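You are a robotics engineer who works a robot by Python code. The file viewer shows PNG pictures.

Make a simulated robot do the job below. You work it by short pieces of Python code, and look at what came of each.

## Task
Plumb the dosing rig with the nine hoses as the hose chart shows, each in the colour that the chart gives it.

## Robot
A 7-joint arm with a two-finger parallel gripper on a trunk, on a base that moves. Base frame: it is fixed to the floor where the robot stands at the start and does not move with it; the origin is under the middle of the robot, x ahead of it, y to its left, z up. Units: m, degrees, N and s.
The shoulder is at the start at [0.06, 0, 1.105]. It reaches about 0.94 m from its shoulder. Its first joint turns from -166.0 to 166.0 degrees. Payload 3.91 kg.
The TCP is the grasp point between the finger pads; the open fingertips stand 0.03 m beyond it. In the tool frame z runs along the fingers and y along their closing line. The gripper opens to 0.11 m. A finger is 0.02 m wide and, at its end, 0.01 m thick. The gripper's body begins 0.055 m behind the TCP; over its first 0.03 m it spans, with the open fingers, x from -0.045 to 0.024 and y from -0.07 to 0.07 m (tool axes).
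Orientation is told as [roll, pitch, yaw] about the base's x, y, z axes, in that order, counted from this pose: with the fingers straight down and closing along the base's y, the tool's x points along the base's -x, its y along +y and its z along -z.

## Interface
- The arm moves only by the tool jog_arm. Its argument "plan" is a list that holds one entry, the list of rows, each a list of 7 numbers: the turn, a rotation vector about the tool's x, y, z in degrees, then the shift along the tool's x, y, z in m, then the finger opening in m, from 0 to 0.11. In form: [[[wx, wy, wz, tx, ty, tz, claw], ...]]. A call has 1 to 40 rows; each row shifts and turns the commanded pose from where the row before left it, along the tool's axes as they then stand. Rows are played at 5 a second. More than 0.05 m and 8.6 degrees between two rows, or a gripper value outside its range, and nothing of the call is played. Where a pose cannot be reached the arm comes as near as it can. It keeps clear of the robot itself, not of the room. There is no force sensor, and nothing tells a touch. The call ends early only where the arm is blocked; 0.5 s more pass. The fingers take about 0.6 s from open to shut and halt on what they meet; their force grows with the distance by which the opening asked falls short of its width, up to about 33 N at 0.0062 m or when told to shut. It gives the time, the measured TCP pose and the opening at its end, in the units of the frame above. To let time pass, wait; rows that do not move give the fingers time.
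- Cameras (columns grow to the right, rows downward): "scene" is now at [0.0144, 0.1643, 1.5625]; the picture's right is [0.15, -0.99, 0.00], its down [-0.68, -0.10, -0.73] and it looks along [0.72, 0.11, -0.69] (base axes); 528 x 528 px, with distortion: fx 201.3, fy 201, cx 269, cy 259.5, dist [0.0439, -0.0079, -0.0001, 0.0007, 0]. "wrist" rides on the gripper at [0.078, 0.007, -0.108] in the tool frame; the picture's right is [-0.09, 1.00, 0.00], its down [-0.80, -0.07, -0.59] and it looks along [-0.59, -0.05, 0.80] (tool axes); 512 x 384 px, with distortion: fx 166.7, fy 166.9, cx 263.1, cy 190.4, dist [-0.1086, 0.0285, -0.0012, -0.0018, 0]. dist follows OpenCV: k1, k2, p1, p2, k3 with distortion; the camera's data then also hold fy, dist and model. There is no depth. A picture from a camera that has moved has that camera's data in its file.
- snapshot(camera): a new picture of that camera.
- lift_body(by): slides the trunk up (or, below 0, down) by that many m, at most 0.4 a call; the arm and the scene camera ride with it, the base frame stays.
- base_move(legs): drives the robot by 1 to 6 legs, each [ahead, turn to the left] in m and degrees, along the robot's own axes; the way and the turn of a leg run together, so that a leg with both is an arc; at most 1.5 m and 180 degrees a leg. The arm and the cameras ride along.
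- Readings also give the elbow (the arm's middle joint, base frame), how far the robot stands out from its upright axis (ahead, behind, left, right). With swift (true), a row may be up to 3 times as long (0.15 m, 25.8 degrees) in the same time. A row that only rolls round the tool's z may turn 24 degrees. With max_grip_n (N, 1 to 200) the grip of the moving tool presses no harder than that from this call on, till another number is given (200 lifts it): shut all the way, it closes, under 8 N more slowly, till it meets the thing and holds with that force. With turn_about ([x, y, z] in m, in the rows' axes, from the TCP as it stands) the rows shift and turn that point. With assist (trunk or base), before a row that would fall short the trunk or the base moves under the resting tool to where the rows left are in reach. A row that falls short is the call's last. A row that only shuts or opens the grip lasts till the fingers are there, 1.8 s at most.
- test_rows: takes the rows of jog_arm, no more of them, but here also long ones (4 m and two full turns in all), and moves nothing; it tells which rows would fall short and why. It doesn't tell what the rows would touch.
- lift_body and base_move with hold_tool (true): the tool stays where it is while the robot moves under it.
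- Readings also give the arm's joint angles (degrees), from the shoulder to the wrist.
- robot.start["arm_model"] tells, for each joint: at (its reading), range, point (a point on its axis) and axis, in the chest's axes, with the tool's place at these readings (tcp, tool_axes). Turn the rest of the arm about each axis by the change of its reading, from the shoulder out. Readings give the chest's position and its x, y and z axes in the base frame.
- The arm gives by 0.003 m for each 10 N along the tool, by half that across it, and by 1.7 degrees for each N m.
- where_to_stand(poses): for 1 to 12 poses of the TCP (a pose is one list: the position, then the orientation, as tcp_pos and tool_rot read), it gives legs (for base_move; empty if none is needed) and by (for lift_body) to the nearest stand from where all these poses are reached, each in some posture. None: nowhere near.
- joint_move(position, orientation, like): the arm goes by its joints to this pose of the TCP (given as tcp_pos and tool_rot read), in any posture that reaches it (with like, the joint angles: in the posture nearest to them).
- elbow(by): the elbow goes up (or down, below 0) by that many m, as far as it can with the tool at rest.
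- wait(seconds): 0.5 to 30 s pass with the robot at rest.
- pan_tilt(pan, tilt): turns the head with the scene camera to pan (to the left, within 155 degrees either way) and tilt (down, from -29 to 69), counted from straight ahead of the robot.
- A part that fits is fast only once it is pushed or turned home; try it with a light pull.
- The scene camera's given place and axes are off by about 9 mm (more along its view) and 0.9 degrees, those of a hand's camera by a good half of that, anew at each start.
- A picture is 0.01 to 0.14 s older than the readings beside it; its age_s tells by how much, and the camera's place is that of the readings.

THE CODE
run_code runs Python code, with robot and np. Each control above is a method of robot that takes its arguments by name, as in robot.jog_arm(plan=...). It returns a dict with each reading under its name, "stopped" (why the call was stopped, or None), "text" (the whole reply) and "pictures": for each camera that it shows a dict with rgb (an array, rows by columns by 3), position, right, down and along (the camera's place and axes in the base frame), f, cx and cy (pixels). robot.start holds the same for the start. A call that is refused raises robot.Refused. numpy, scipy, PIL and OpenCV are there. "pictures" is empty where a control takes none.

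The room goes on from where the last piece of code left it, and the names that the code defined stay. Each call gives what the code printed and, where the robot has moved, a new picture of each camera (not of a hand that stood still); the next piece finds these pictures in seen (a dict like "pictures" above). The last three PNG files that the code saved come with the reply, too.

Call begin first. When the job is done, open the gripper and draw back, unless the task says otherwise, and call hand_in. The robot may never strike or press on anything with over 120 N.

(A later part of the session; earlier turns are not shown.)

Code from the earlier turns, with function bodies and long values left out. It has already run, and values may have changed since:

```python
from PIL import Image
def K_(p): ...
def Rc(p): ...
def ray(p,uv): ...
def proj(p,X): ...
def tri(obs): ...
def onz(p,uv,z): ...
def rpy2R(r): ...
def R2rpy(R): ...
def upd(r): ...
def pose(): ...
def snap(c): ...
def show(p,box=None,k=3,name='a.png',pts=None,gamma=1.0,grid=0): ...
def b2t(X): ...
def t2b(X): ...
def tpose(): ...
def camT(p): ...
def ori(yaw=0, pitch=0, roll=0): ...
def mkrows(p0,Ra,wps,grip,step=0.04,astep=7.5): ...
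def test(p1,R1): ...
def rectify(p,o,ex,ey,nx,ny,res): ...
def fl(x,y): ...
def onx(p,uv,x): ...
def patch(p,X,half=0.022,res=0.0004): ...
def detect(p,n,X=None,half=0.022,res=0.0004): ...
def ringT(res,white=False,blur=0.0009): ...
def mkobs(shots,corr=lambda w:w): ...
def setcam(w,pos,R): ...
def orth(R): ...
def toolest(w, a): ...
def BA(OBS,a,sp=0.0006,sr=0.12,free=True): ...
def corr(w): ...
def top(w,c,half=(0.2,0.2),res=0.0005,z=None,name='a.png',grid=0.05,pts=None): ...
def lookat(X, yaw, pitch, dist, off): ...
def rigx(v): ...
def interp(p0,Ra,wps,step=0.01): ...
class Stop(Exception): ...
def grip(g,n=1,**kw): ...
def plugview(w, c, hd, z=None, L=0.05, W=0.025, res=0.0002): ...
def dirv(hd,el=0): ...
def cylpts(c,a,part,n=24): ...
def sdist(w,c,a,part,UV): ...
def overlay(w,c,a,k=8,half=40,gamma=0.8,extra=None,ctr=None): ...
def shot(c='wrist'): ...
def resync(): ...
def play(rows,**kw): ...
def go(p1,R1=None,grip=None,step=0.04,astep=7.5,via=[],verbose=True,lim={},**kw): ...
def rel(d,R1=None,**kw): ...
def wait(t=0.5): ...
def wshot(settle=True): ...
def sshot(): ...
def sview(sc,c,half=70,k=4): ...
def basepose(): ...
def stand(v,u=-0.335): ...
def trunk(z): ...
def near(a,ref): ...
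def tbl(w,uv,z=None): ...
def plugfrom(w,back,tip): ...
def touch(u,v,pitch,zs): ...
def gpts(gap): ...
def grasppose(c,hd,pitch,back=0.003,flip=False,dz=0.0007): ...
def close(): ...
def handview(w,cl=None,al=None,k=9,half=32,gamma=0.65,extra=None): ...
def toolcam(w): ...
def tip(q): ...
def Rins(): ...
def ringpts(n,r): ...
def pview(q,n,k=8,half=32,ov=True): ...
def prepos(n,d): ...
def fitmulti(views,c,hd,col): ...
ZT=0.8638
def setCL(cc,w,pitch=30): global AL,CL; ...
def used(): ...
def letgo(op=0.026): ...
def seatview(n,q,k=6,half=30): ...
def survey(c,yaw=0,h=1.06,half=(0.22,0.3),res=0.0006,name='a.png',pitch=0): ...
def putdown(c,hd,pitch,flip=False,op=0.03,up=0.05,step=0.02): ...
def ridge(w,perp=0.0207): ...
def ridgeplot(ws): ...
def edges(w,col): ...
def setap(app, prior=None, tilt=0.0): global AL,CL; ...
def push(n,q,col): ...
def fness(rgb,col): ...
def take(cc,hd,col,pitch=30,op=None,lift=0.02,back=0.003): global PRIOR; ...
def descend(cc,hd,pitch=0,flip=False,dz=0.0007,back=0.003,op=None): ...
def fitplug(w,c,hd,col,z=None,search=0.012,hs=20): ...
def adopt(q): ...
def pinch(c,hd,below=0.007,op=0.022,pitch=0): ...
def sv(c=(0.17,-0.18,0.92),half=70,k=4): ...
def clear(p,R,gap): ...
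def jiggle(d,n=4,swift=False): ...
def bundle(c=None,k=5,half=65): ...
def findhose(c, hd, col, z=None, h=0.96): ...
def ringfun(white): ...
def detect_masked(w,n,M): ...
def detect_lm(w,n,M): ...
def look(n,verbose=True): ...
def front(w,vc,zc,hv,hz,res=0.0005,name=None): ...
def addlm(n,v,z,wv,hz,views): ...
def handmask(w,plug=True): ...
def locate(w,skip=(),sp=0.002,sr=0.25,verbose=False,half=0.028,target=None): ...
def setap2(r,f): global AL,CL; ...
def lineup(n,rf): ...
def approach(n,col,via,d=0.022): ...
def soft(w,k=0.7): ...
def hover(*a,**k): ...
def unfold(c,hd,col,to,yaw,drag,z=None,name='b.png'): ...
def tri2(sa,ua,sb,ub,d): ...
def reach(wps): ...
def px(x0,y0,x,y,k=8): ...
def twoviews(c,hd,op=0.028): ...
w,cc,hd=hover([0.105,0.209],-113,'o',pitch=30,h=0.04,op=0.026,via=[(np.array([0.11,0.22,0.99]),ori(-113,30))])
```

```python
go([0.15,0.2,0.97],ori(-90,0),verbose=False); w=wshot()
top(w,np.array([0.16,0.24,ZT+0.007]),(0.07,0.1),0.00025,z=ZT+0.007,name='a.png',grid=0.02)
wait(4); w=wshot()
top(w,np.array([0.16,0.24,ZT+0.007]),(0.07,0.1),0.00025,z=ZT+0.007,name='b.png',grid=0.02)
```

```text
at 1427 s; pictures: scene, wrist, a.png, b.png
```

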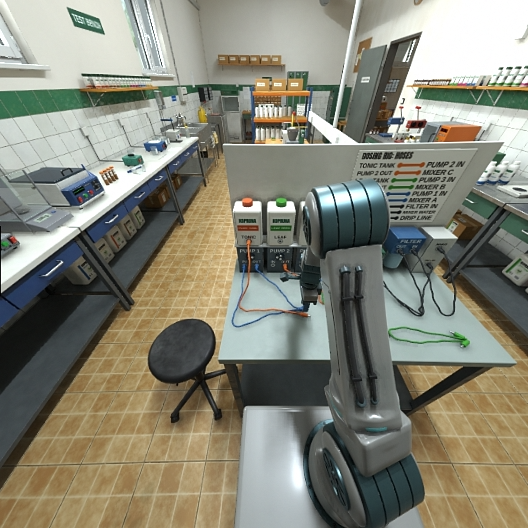

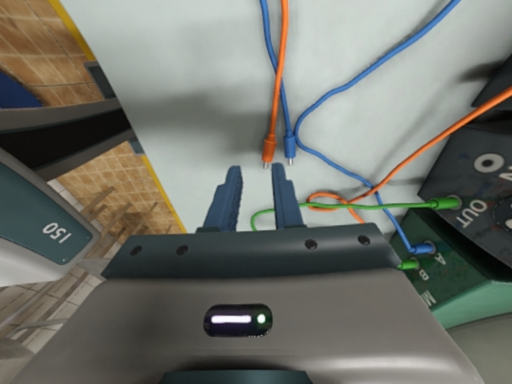

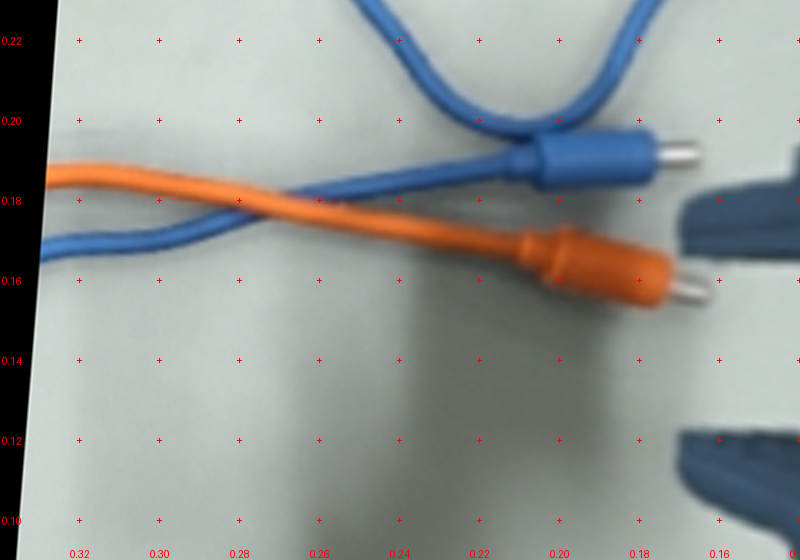

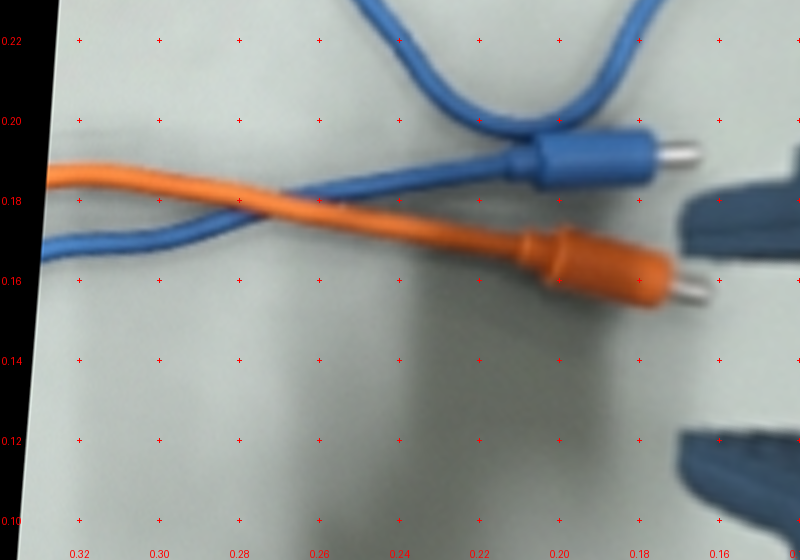

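```python
w,cc,hd=hover([0.163,0.187],-103,'o',pitch=30,h=0.04,op=0.021,search=0.006,hs=10)
```

```text
at [0.1662 0.2019 0.9332] err [-0.2  0.   1.1] [-0.3 -0.  -0.5] gap 0.0211 q [-44  48 -40 109   2  44 114]
plug [0.1627 0.1917 0.8708] -105.2 q 0.83
at 1429 s; pictures: scene, wrist, a.png
```

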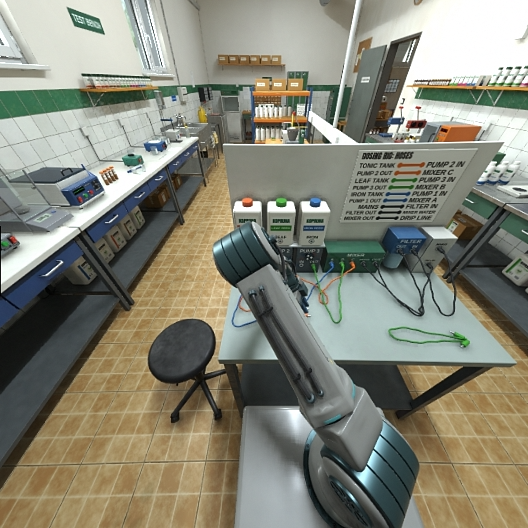

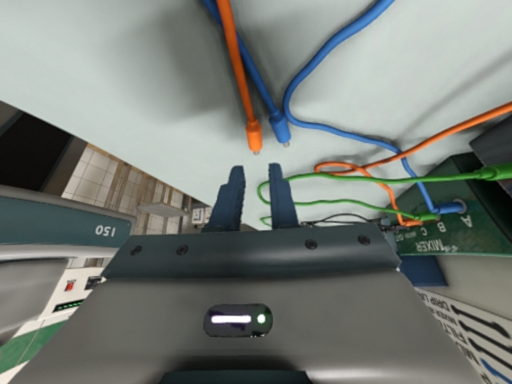

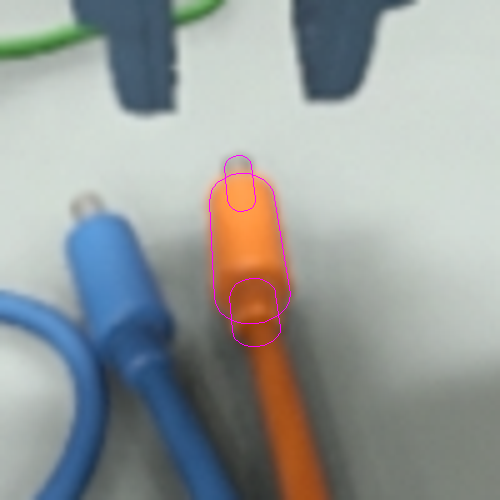

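```python
lat=np.array([-dirv(hd)[1],dirv(hd)[0],0]); print(lat)
w2=take(cc-0.0025*lat,hd,'o')
```

```text
[ 0.965  -0.2621  0.    ]
at [0.1645 0.2062 0.8908] err [0.5 0.2 0.6] [ 0.2 -0.1 -0.3] gap 0.021 q [-43  53 -37 108   5  41 115]
touch lag 0.5
gap 0.0135
ring,front 0.2500000000000141 28.75000000000004 prior 14.4
along 15.8 perp 20.2
at 1433 s; pictures: scene, wrist, b.png
```

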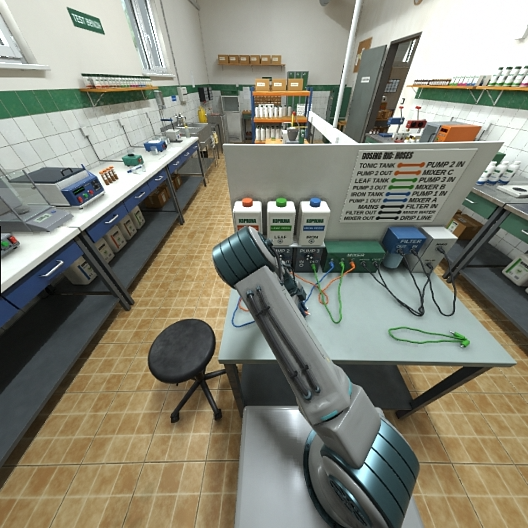

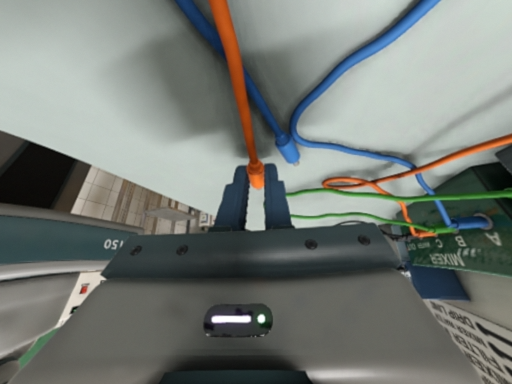

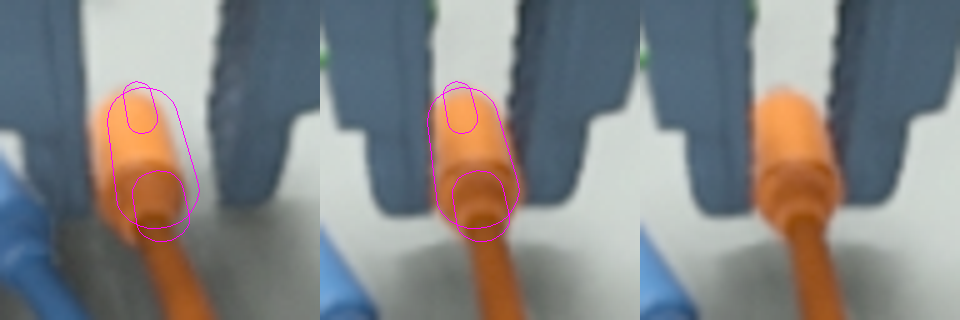

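```python
rf=approach('P2in','o',[(np.array([0.17,0.21,0.96]),ori(-95,30)),(np.array([0.24,0.22,0.985]),ori(-50,30)),(np.array([0.31,0.27,0.985]),ori(-15,30))])
```

```text
at [0.3527 0.3174 0.9382] err [ 0.5  0.1 -0.3] [ 0.3  0.3 -0.2] gap 0.0135 q [-16  46  -3  96 -27  11  40]
tip-port [-21.7  -1.8  -1.2] lag [ 0.5 -1.6 -0.9] rot [ 0.2  0.4 -0.3] read [ 0.3  0.3 -0.1] ['P2in', 'P3in', 'lA', 'p1IN', 'p1OUT', 'p3IN', 'p3OUT'] gap 0.0135
ring,front (np.float64(-2.249999999999988), np.float64(29.25000000000004))
at 1440 s; pictures: scene, wrist, a.png, c.png
```

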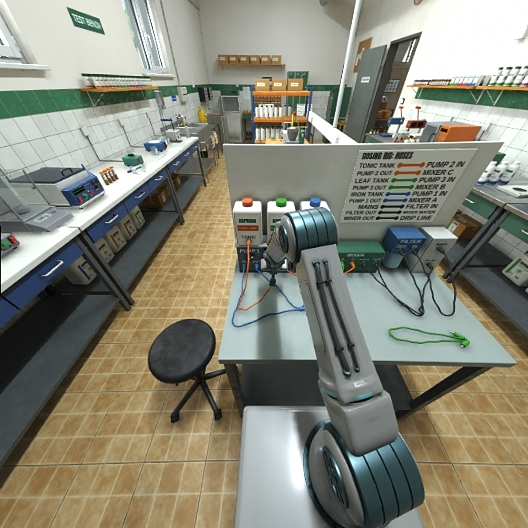

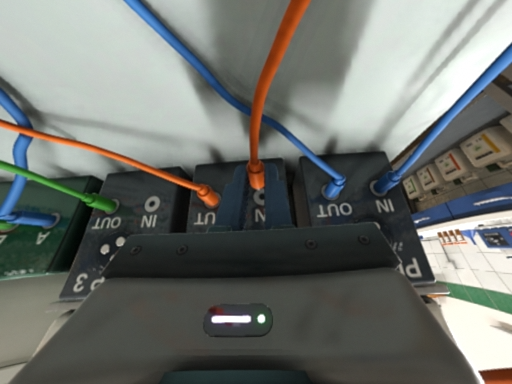

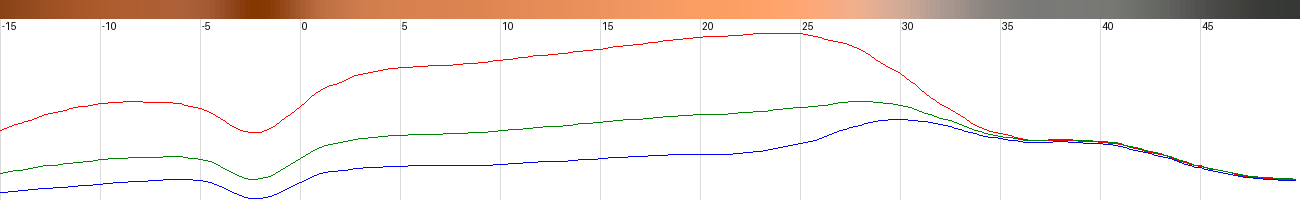

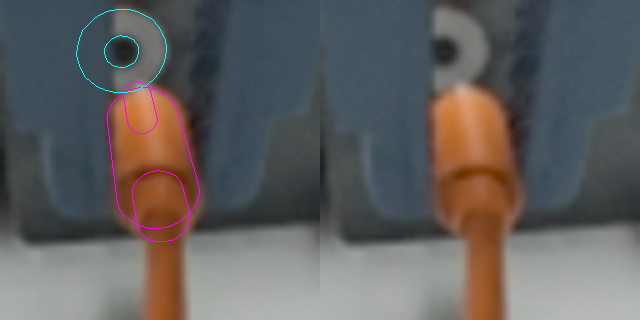

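```python
q=lineup('P2in',rf)
if max(abs(q['e'][1:]))<0.8 and len(q['ob'])>=2:
    ok,q=push('P2in',q,'o'); print(ok)
```

```text
along 14.4 perp 20.7 nose-down 0.0
tip-port [-21.9  -2.8  -2. ] lag [ 0.2 -2.7 -1.7] rot [ 0.2  0.4 -0.3] read [ 0.7 -1.2 -1.2] ['P2in', 'P3in', 'lA', 'p1IN', 'p1OUT', 'p3OUT'] gap 0.0135
tip-port [-5.6 -0.2  0.2] lag [-0.6 -0.3  0.2] rot [ 0.2  0.4 -0.2] read [-1.3  1.1 -0.7] ['P3in', 'p1IN', 'p1OUT', 'p3IN', 'p3OUT'] gap 0.0135
bottomed at 12.9
depth/lag -2.4/0.2 -0.2/0.4 1.7/0.3 3.1/-0.3 4.1/-1.2 6.4/-1.0 7.4/-1.9 8.0/-3.3 9.1/-4.1 12.7/-2.6 12.9/-3.6 12.9/-4.8 12.9/-5.9 rings 6 gap 0.0134
pull test held: True (moved -0.0 lag 1.3 ) seat offset [ 0.91 -0.35 -0.41]
True
at 1458 s; pictures: scene, wrist, c.png, a.png
```

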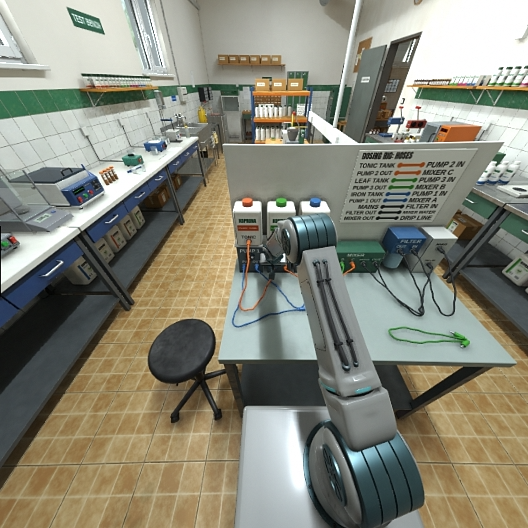

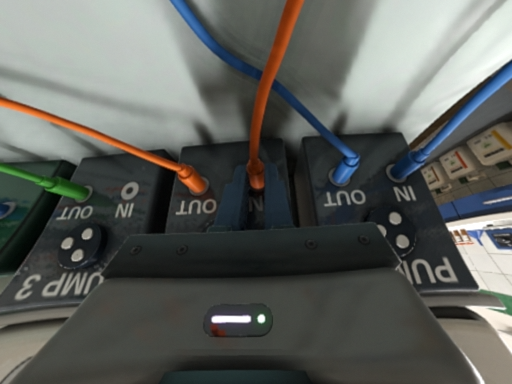

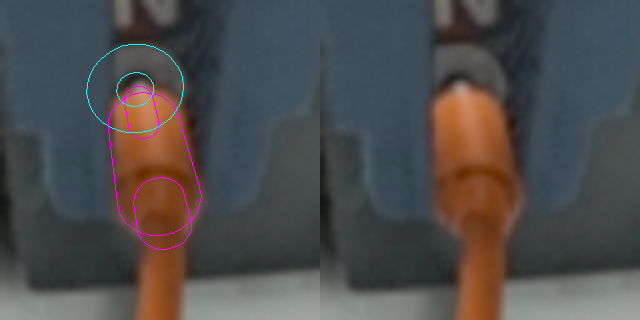

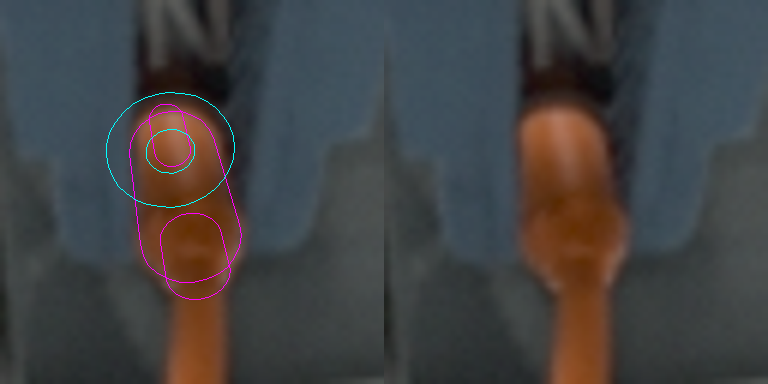

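```python
letgo()
go([0.25,0.30,1.08],ori(0,15),verbose=False)
w=survey((0.18,0.24),h=1.08,half=(0.2,0.3),res=0.0006)
go([0.1,-0.1,1.08],ori(0,0),verbose=False)
w=survey((0.12,-0.22),h=1.03,half=(0.13,0.25),res=0.0005,name='b.png')
```

```text
gap 0.0256
at 1466 s; pictures: scene, wrist, a.png, b.png
```

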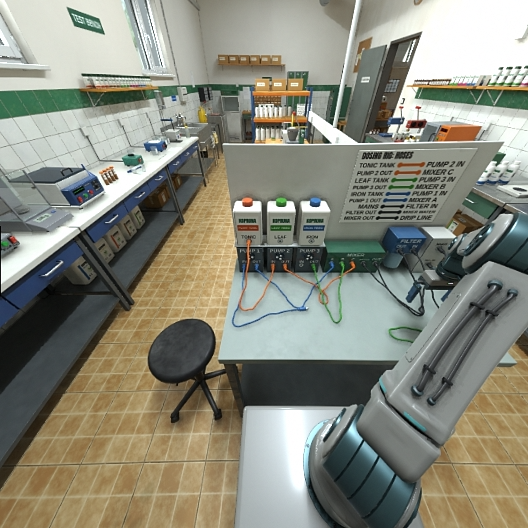

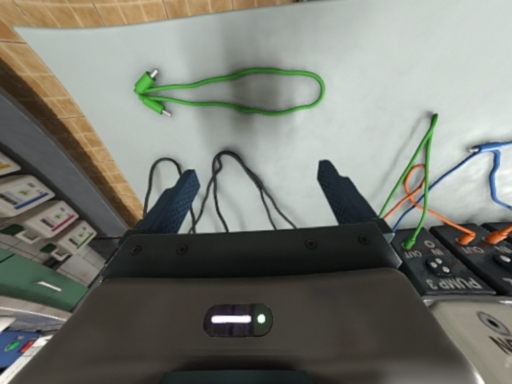

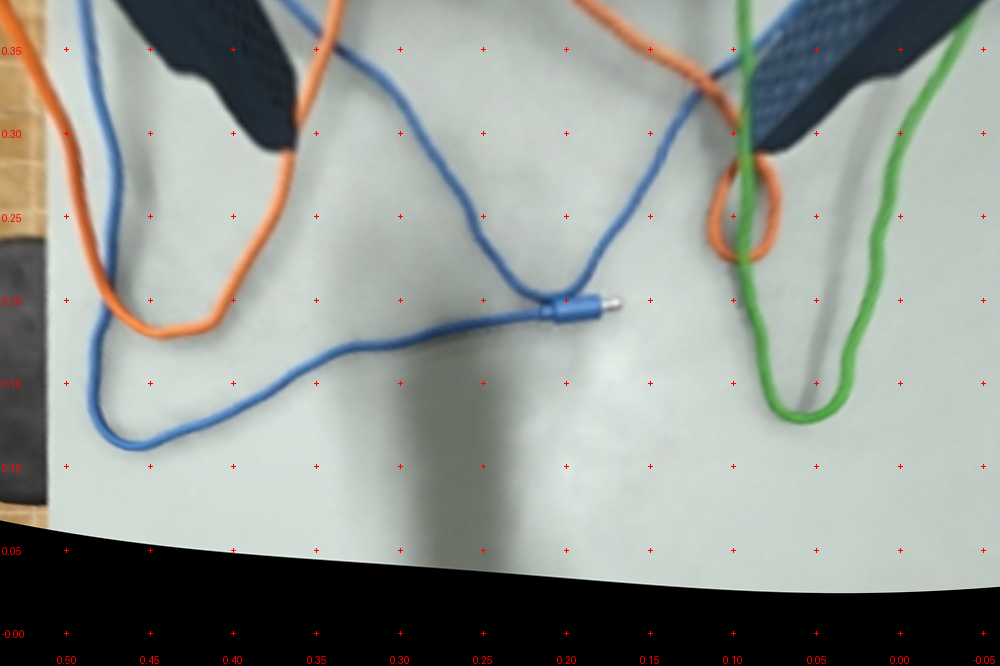

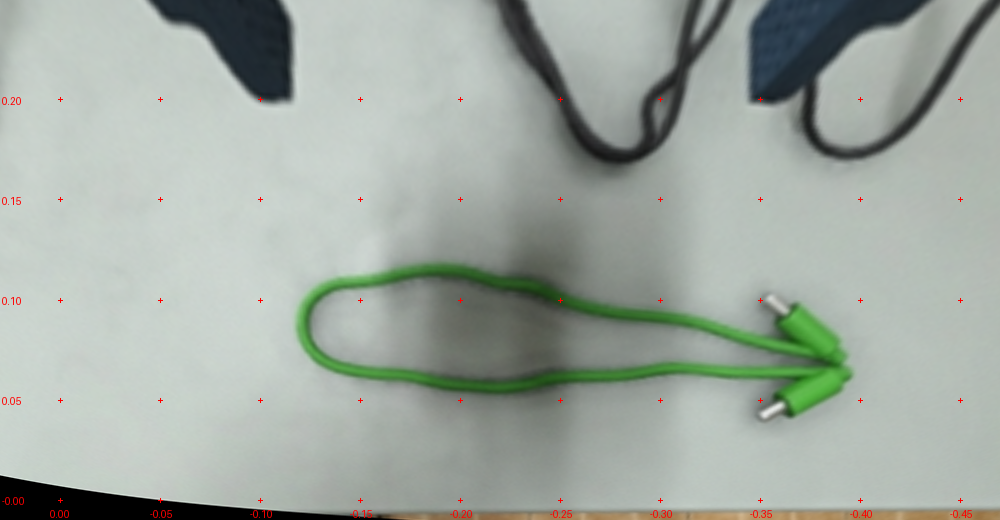

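```python
go([0.11,-0.16,1.02],ori(-85,0),grip=0.03,verbose=False)
c2,h2=findhose([0.111,-0.158],-82,'g'); w=pinch([c2[0],c2[1],0.868],-85,op=0.022)
go([0.10,-0.24,1.22],ori(-88,-65),via=[(np.array([0.11,-0.17,0.96]),ori(-86,-12)),(np.array([0.105,-0.22,1.1]),ori(-87,-45))],step=0.02,astep=5)
wait(1); Image.fromarray(sv((0.1,-0.28,1.02),90,5)).save('b.png')
```

```text
hose [ 0.108  -0.1584  0.8678] -82.0
at [ 0.1035 -0.1557  0.8927] err [-4.5  2.7  0.9] [ 0.1  0.2 -0.1] gap 0.0223 q [ 34  45 -10 104  14  33  33]
gap 0.0054
Traceback (most recent call last):
  File "code162", line 3, in <module>
    go([0.10,-0.24,1.22],ori(-88,-65),via=[(np.array([0.11,-0.17,0.96]),ori(-86,-12)),(np.array([0.105,-0.22,1.1]),ori(-87,-45))],step=0.02,astep=5)
    ~~^^^^^^^^^^^^^^^^^^^^^^^^^^^^^^^^^^^^^^^^^^^^^^^^^^^^^^^^^^^^^^^^^^^^^^^^^^^^^^^^^^^^^^^^^^^^^^^^^^^^^^^^^^^^^^^^^^^^^^^^^^^^^^^^^^^^^^^^^^^^^^
  File "code18", line 29, in go
    if 'every row is in reach' not in t: raise Stop(t)
                                         ^^^^^^^^^^^^^
Stop: would fall short: row 6, 7, 8 (row 6: joint 6 at its end (1 is at the shoulder); short by 0.005 m and 1.0 degrees; no clear posture reaches the last pose from here; it does with the tool turned by [5.0, -12.0, -27.0] degrees about the base axes; with assist the robot looks for a place from which the rows are in reach)
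at 1473 s; pictures: scene, wrist, a.png
```

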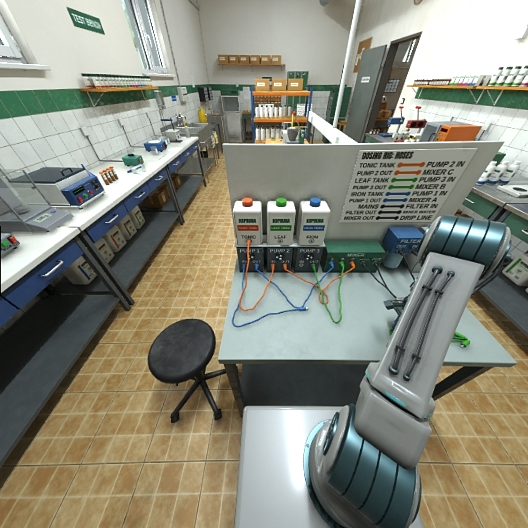

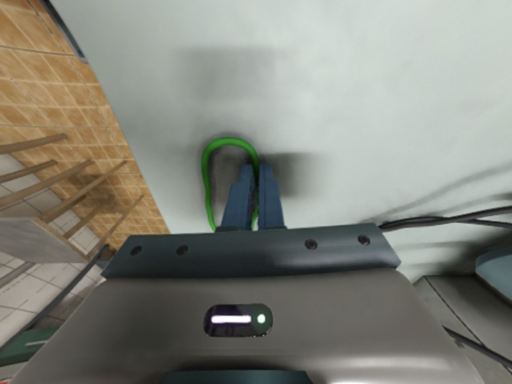

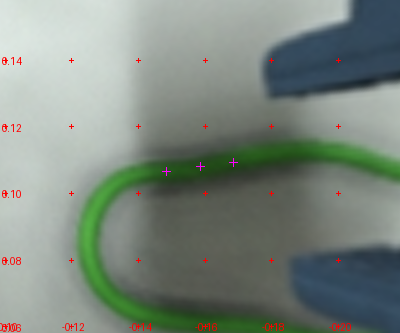

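```python
go([0.09,-0.08,1.22],ori(-88,-30),via=[(np.array([0.108,-0.16,0.96]),ori(-86,-10)),(np.array([0.10,-0.15,1.1]),ori(-87,-22))],step=0.02,astep=5)
wait(1); Image.fromarray(sv((0.1,-0.15,1.05),110,4)).save('b.png')
```

```text
at [ 0.0898 -0.0749  1.2212] err [-0.2  5.1  1.2] [-0.   0.1 -0.1] gap 0.0054 q [39 21 -7 86 22 95 40]
at 1479 s; pictures: scene, wrist, b.png
```

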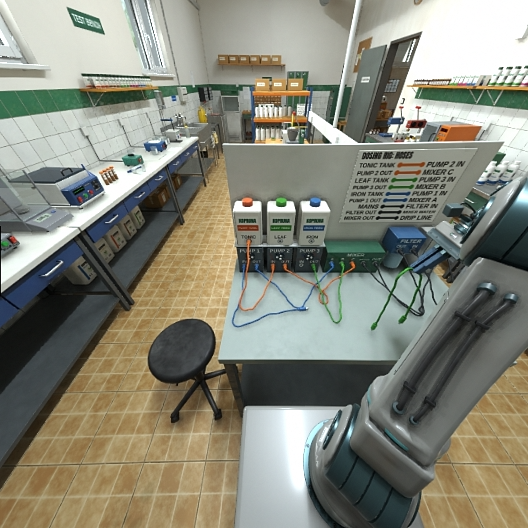

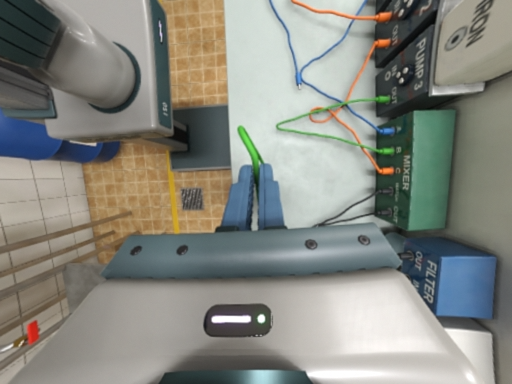

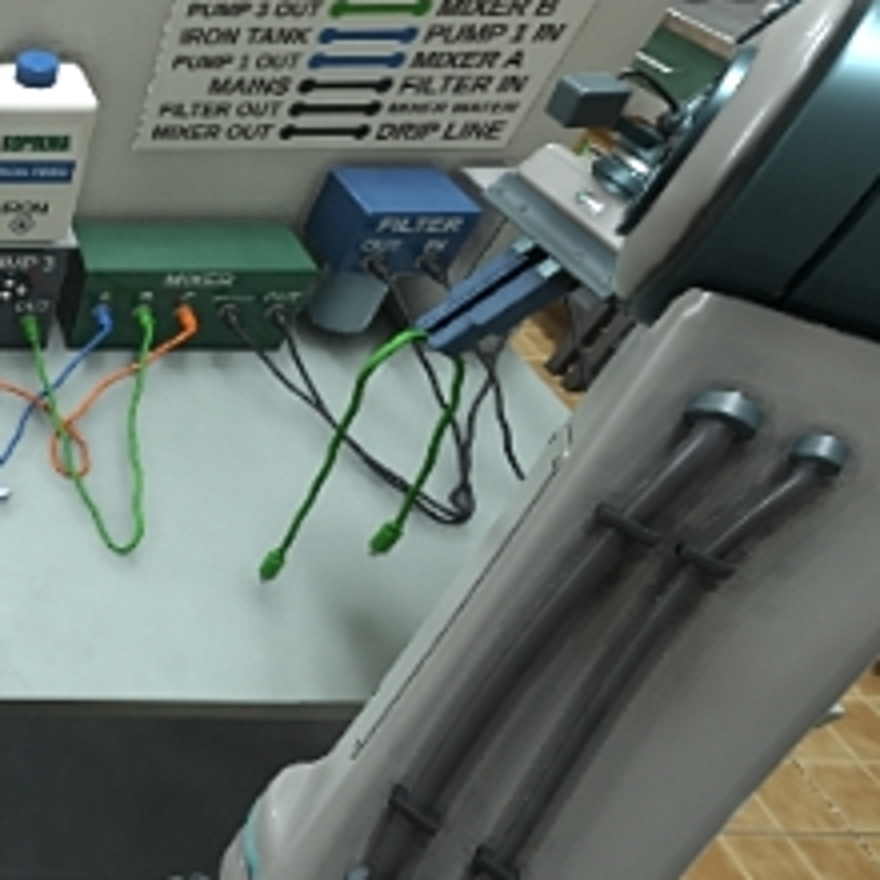

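```python
go([0.05,0.22,1.23],ori(90,-30),via=[(np.array([0.09,0.0,1.26]),ori(-60,-10)),(np.array([0.08,0.1,1.26]),ori(0,0)),(np.array([0.06,0.18,1.25]),ori(60,-12))],step=0.025,astep=6)
wait(2); Image.fromarray(sv((0.08,0.27,1.03),110,4)).save('b.png')
```

```text
at [0.0502 0.2237 1.2308] err [0.2 3.7 0.8] [ 0.1  0.1 -0.1] gap 0.0054 q [  1  -3  24 115 -27  81 -60]
at 1489 s; pictures: scene, wrist, b.png
```

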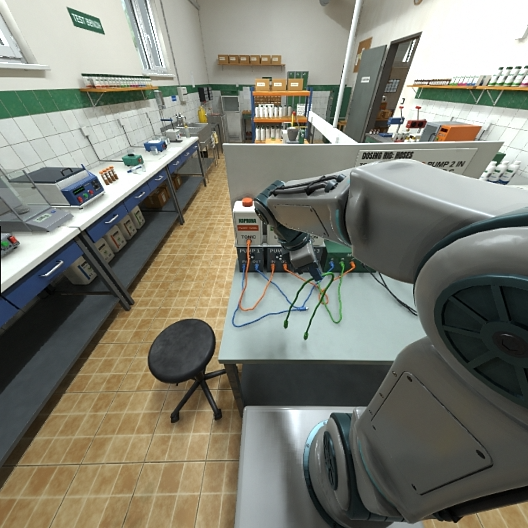

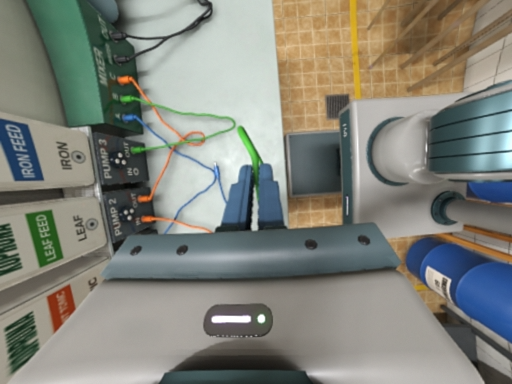

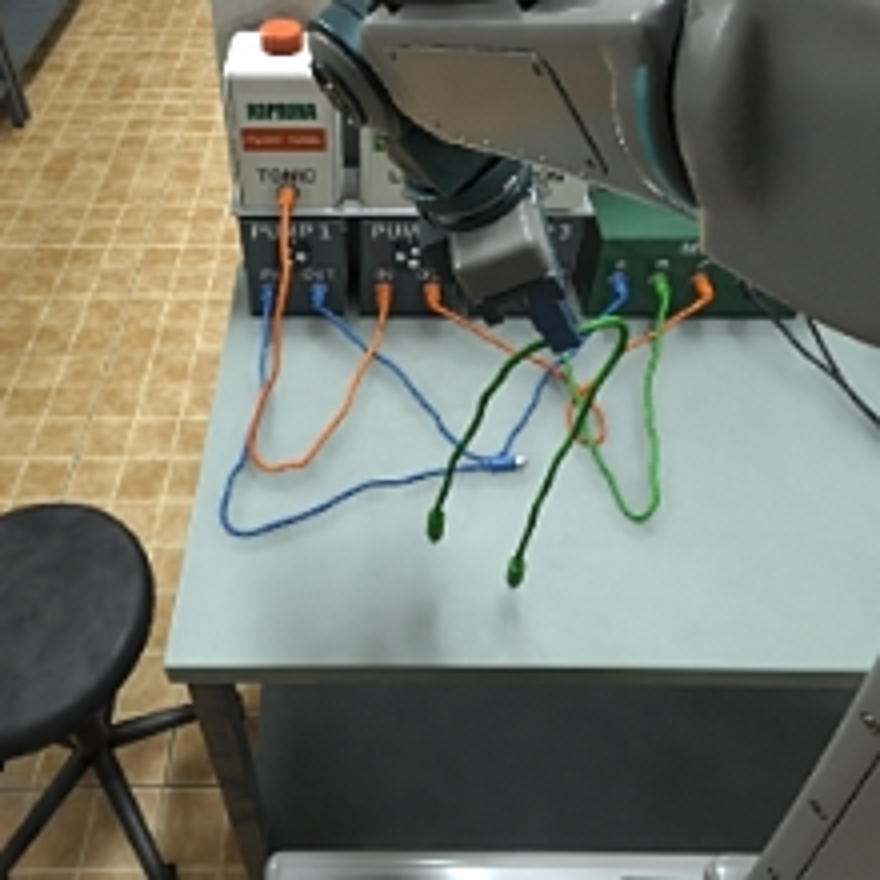

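```python
go([0.10,0.35,1.17],ori(90,-30),step=0.015); wait(1)
go([0.085,0.29,1.10],ori(92,-22),step=0.008,astep=3); a=sv((0.08,0.27,0.97),90,5)
go([0.05,0.19,1.01],ori(92,-10),step=0.008,astep=3); b=sv((0.08,0.27,0.97),90,5)
Image.fromarray(np.hstack([a,b])).save('b.png')
```

```text
at [0.0996 0.3534 1.1715] err [-0.4  3.4  1.5] [ 0.1  0.2 -0.2] gap 0.0054 q [ -8  19  34 102 -32  86 -38]
at [0.084  0.2939 1.0994] err [-1.   3.9 -0.6] [-0.   0.4 -0.3] gap 0.0054 q [  1  14  32 118 -30  64 -44]
at [0.0491 0.1939 1.0114] err [-0.9  3.9  1.4] [-0.3  0.2 -0.4] gap 0.0054 q [ 16  13  26 137 -28  36 -58]
at 1501 s; pictures: scene, wrist, b.png
```

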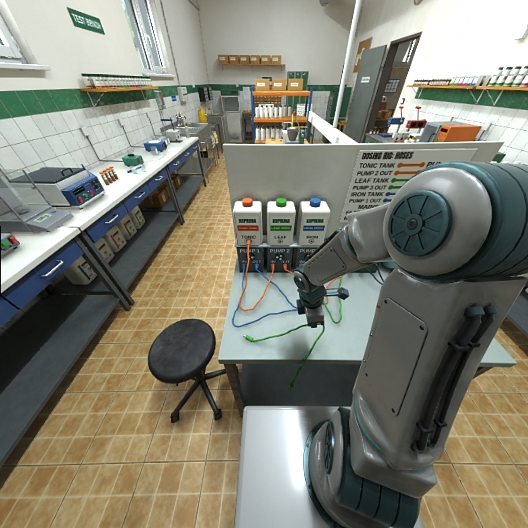

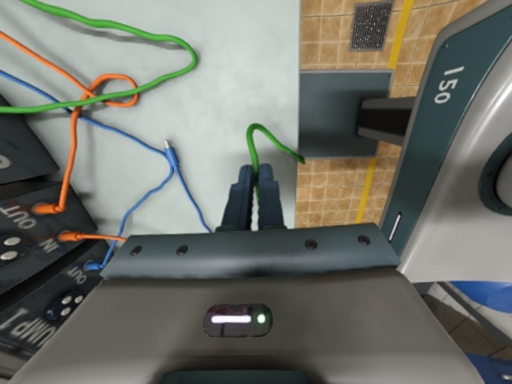

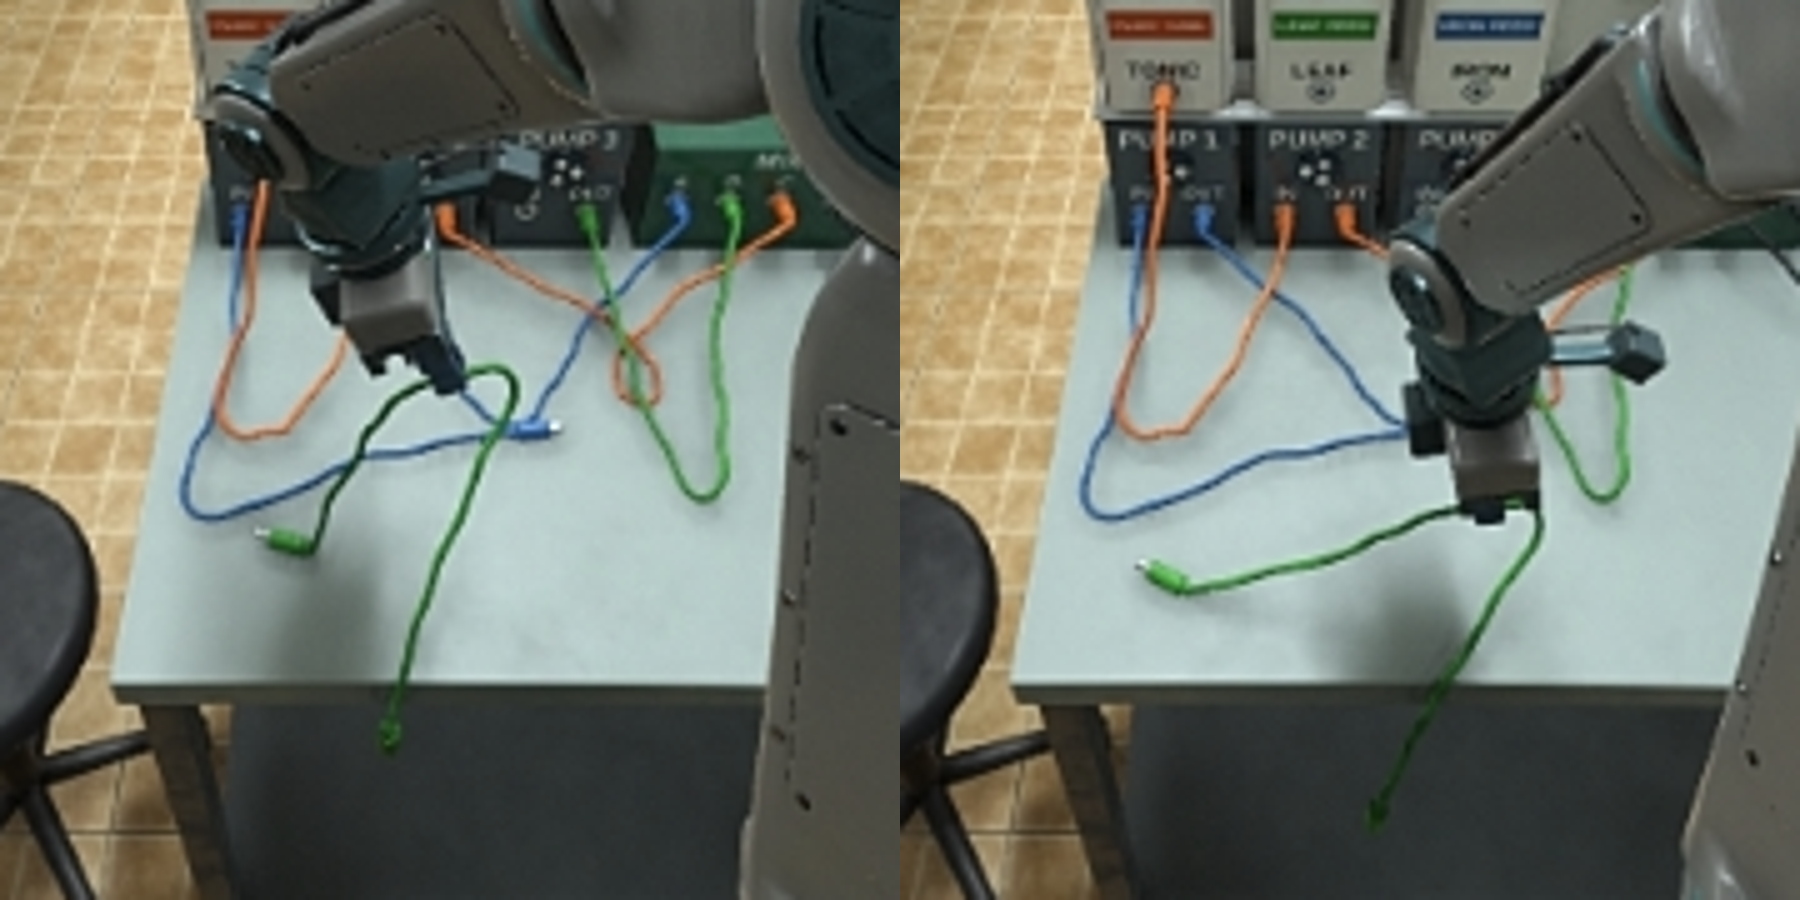

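```python
go([0.15,0.33,1.22],ori(80,-28),via=[(np.array([0.05,0.26,1.15]),ori(90,-22)),(np.array([0.06,0.31,1.23]),ori(88,-28))],step=0.015,astep=4); wait(1)
a=sv((0.08,0.27,0.97),90,5)
go([0.145,0.24,1.12],ori(75,-20),via=[(np.array([0.15,0.32,1.17]),ori(78,-26))],step=0.008,astep=3); b=sv((0.08,0.27,0.97),90,5)
Image.fromarray(np.hstack([a,b])).save('b.png')
```

```text
at [0.1504 0.3328 1.2212] err [0.4 2.8 1.2] [-0.2  0.3 -0.3] gap 0.0054 q [ -3  23  36  88 -31  96 -38]
at [0.1461 0.2425 1.1211] err [1.1 2.5 1.1] [-0.   0.2 -0.2] gap 0.0054 q [ 10  20  32 107 -28  72 -41]
at 1513 s; pictures: scene, wrist, b.png
```

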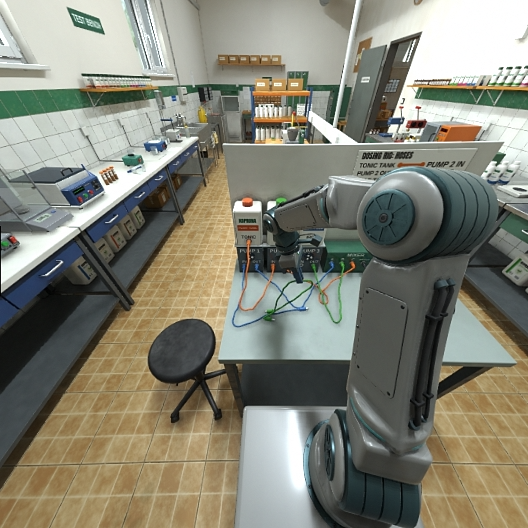

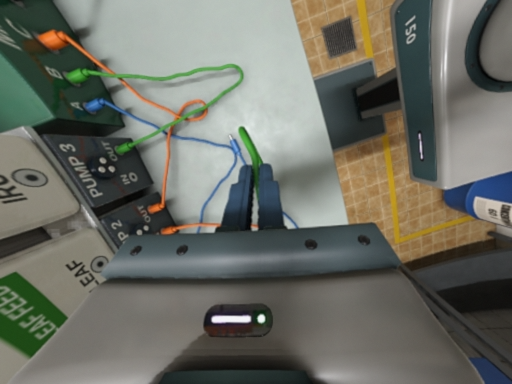

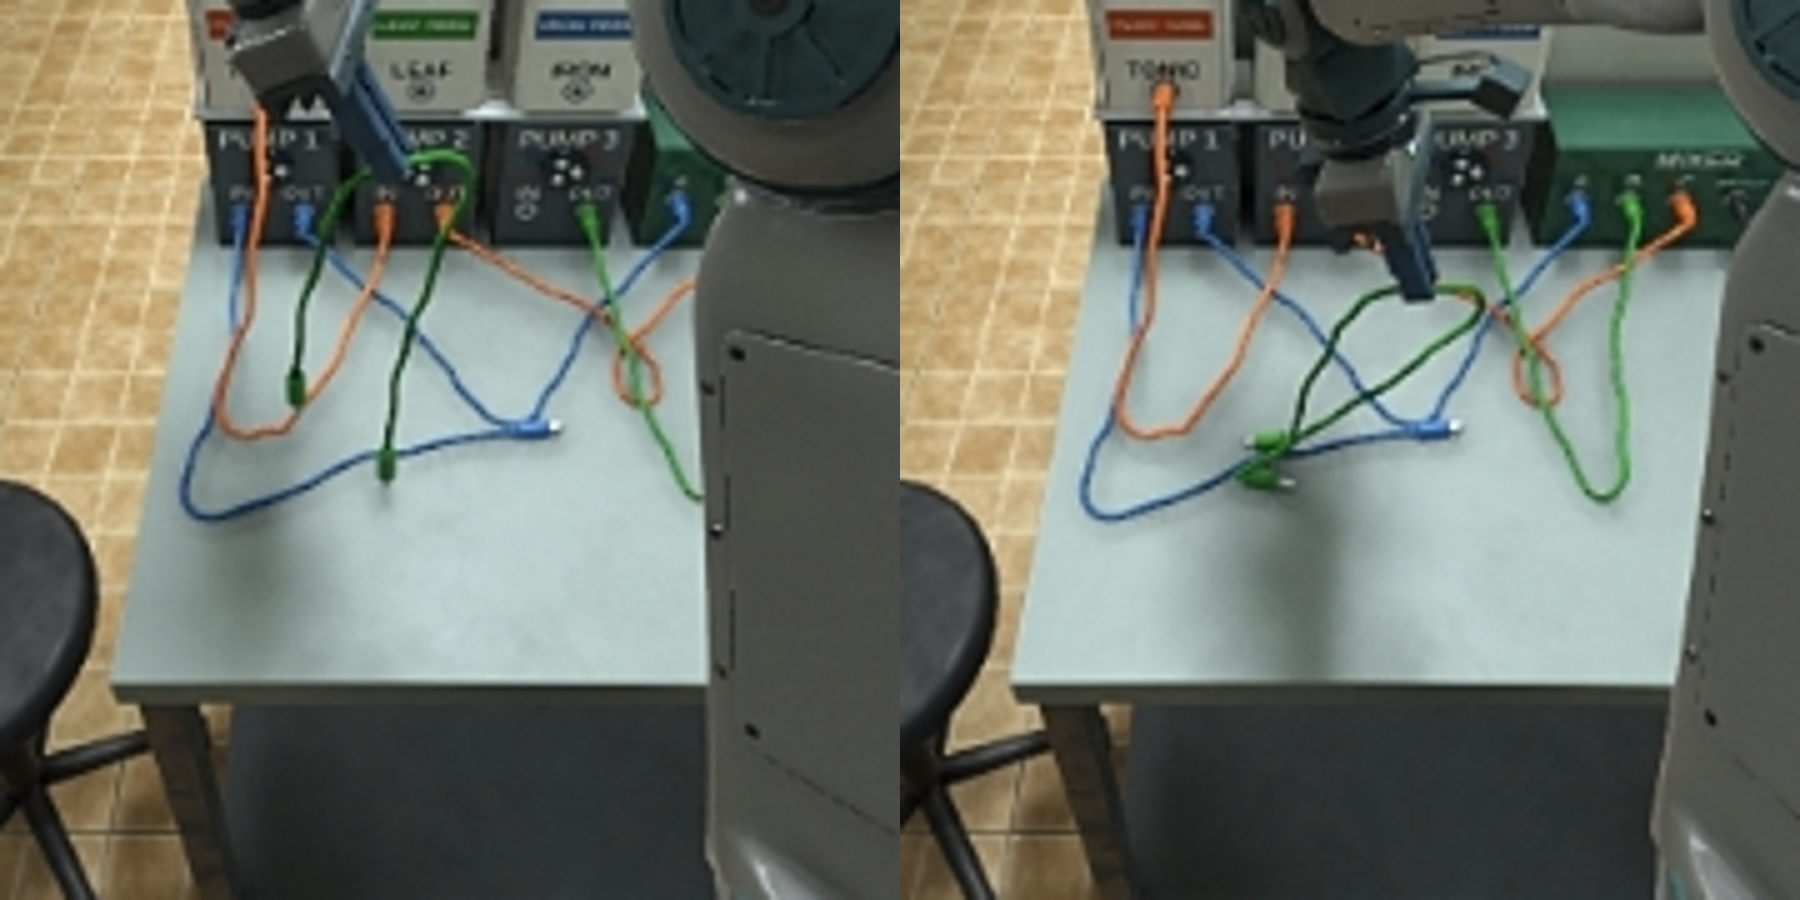

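```python
go([0.11,0.40,1.225],ori(80,-28),via=[(np.array([0.145,0.31,1.2]),ori(78,-26)),(np.array([0.14,0.34,1.25]),ori(80,-28))],step=0.015,astep=4); wait(2)
go([0.11,0.27,1.165],ori(80,-28),step=0.01); a=sv((0.08,0.27,0.97),90,5)
go([0.10,0.17,1.09],ori(80,-22),step=0.01,astep=3); b=sv((0.08,0.27,0.97),90,5)
Image.fromarray(np.hstack([a,b])).save('b.png')
```

```text
at [0.1123 0.4045 1.227 ] err [2.3 4.5 2. ] [ 0.1  0.3 -0.3] gap 0.0054 q [-10  24  38  86 -29 100 -29]
at [0.1092 0.272  1.1672] err [-0.8  2.   2.2] [ 0.3  0.3 -0.5] gap 0.0054 q [  4  16  33 106 -29  82 -40]
at [0.0991 0.1718 1.0903] err [-0.9  1.8  0.3] [-0.1  0.3 -0.4] gap 0.0054 q [ 15  13  28 121 -31  60 -48]
at 1527 s; pictures: scene, wrist, b.png
```

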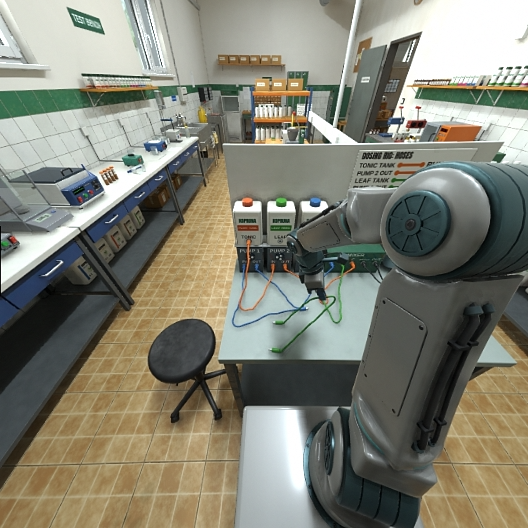

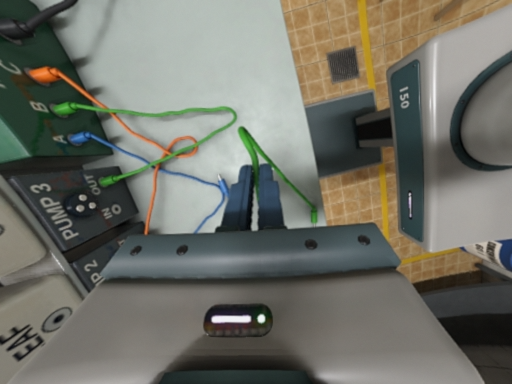

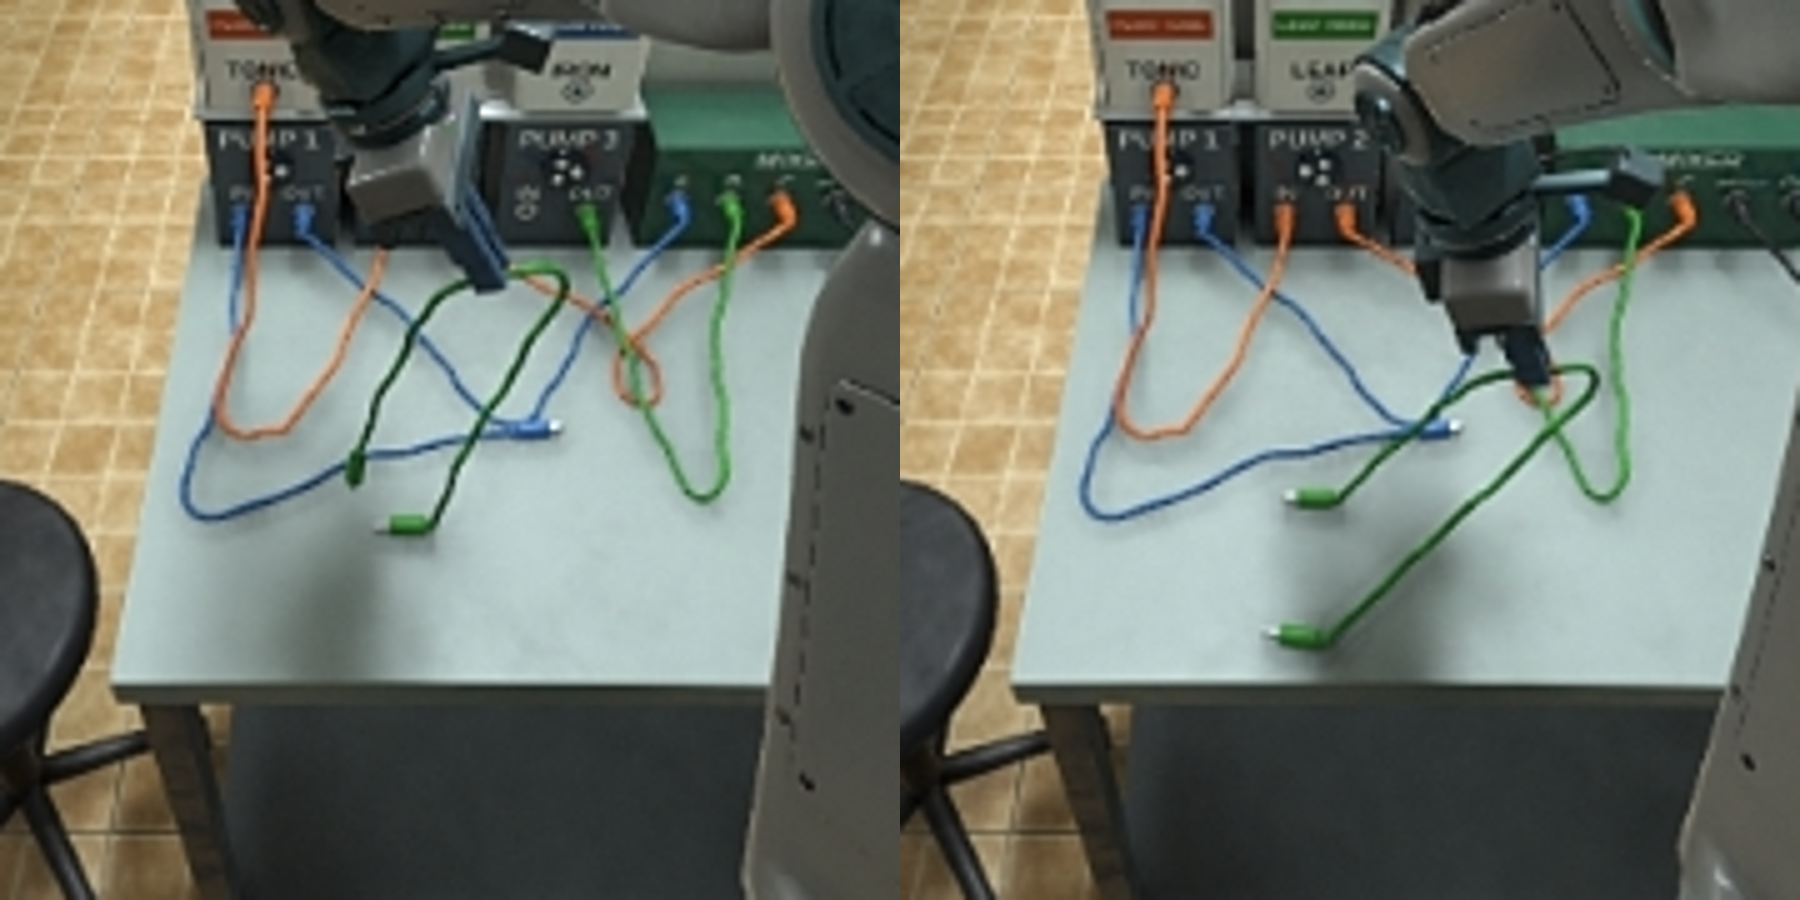

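```python
go([0.11,0.11,1.04],ori(65,-15),step=0.008,astep=3); a=sv((0.08,0.22,0.95),90,5)
Image.fromarray(a).save('b.png')
```

```text
at [0.108  0.1121 1.0408] err [-2.   2.1  0.8] [ 0.1  0.3 -0.2] gap 0.0054 q [ 24  19  24 121 -28  51 -46]
at 1531 s; pictures: scene, wrist, b.png
```

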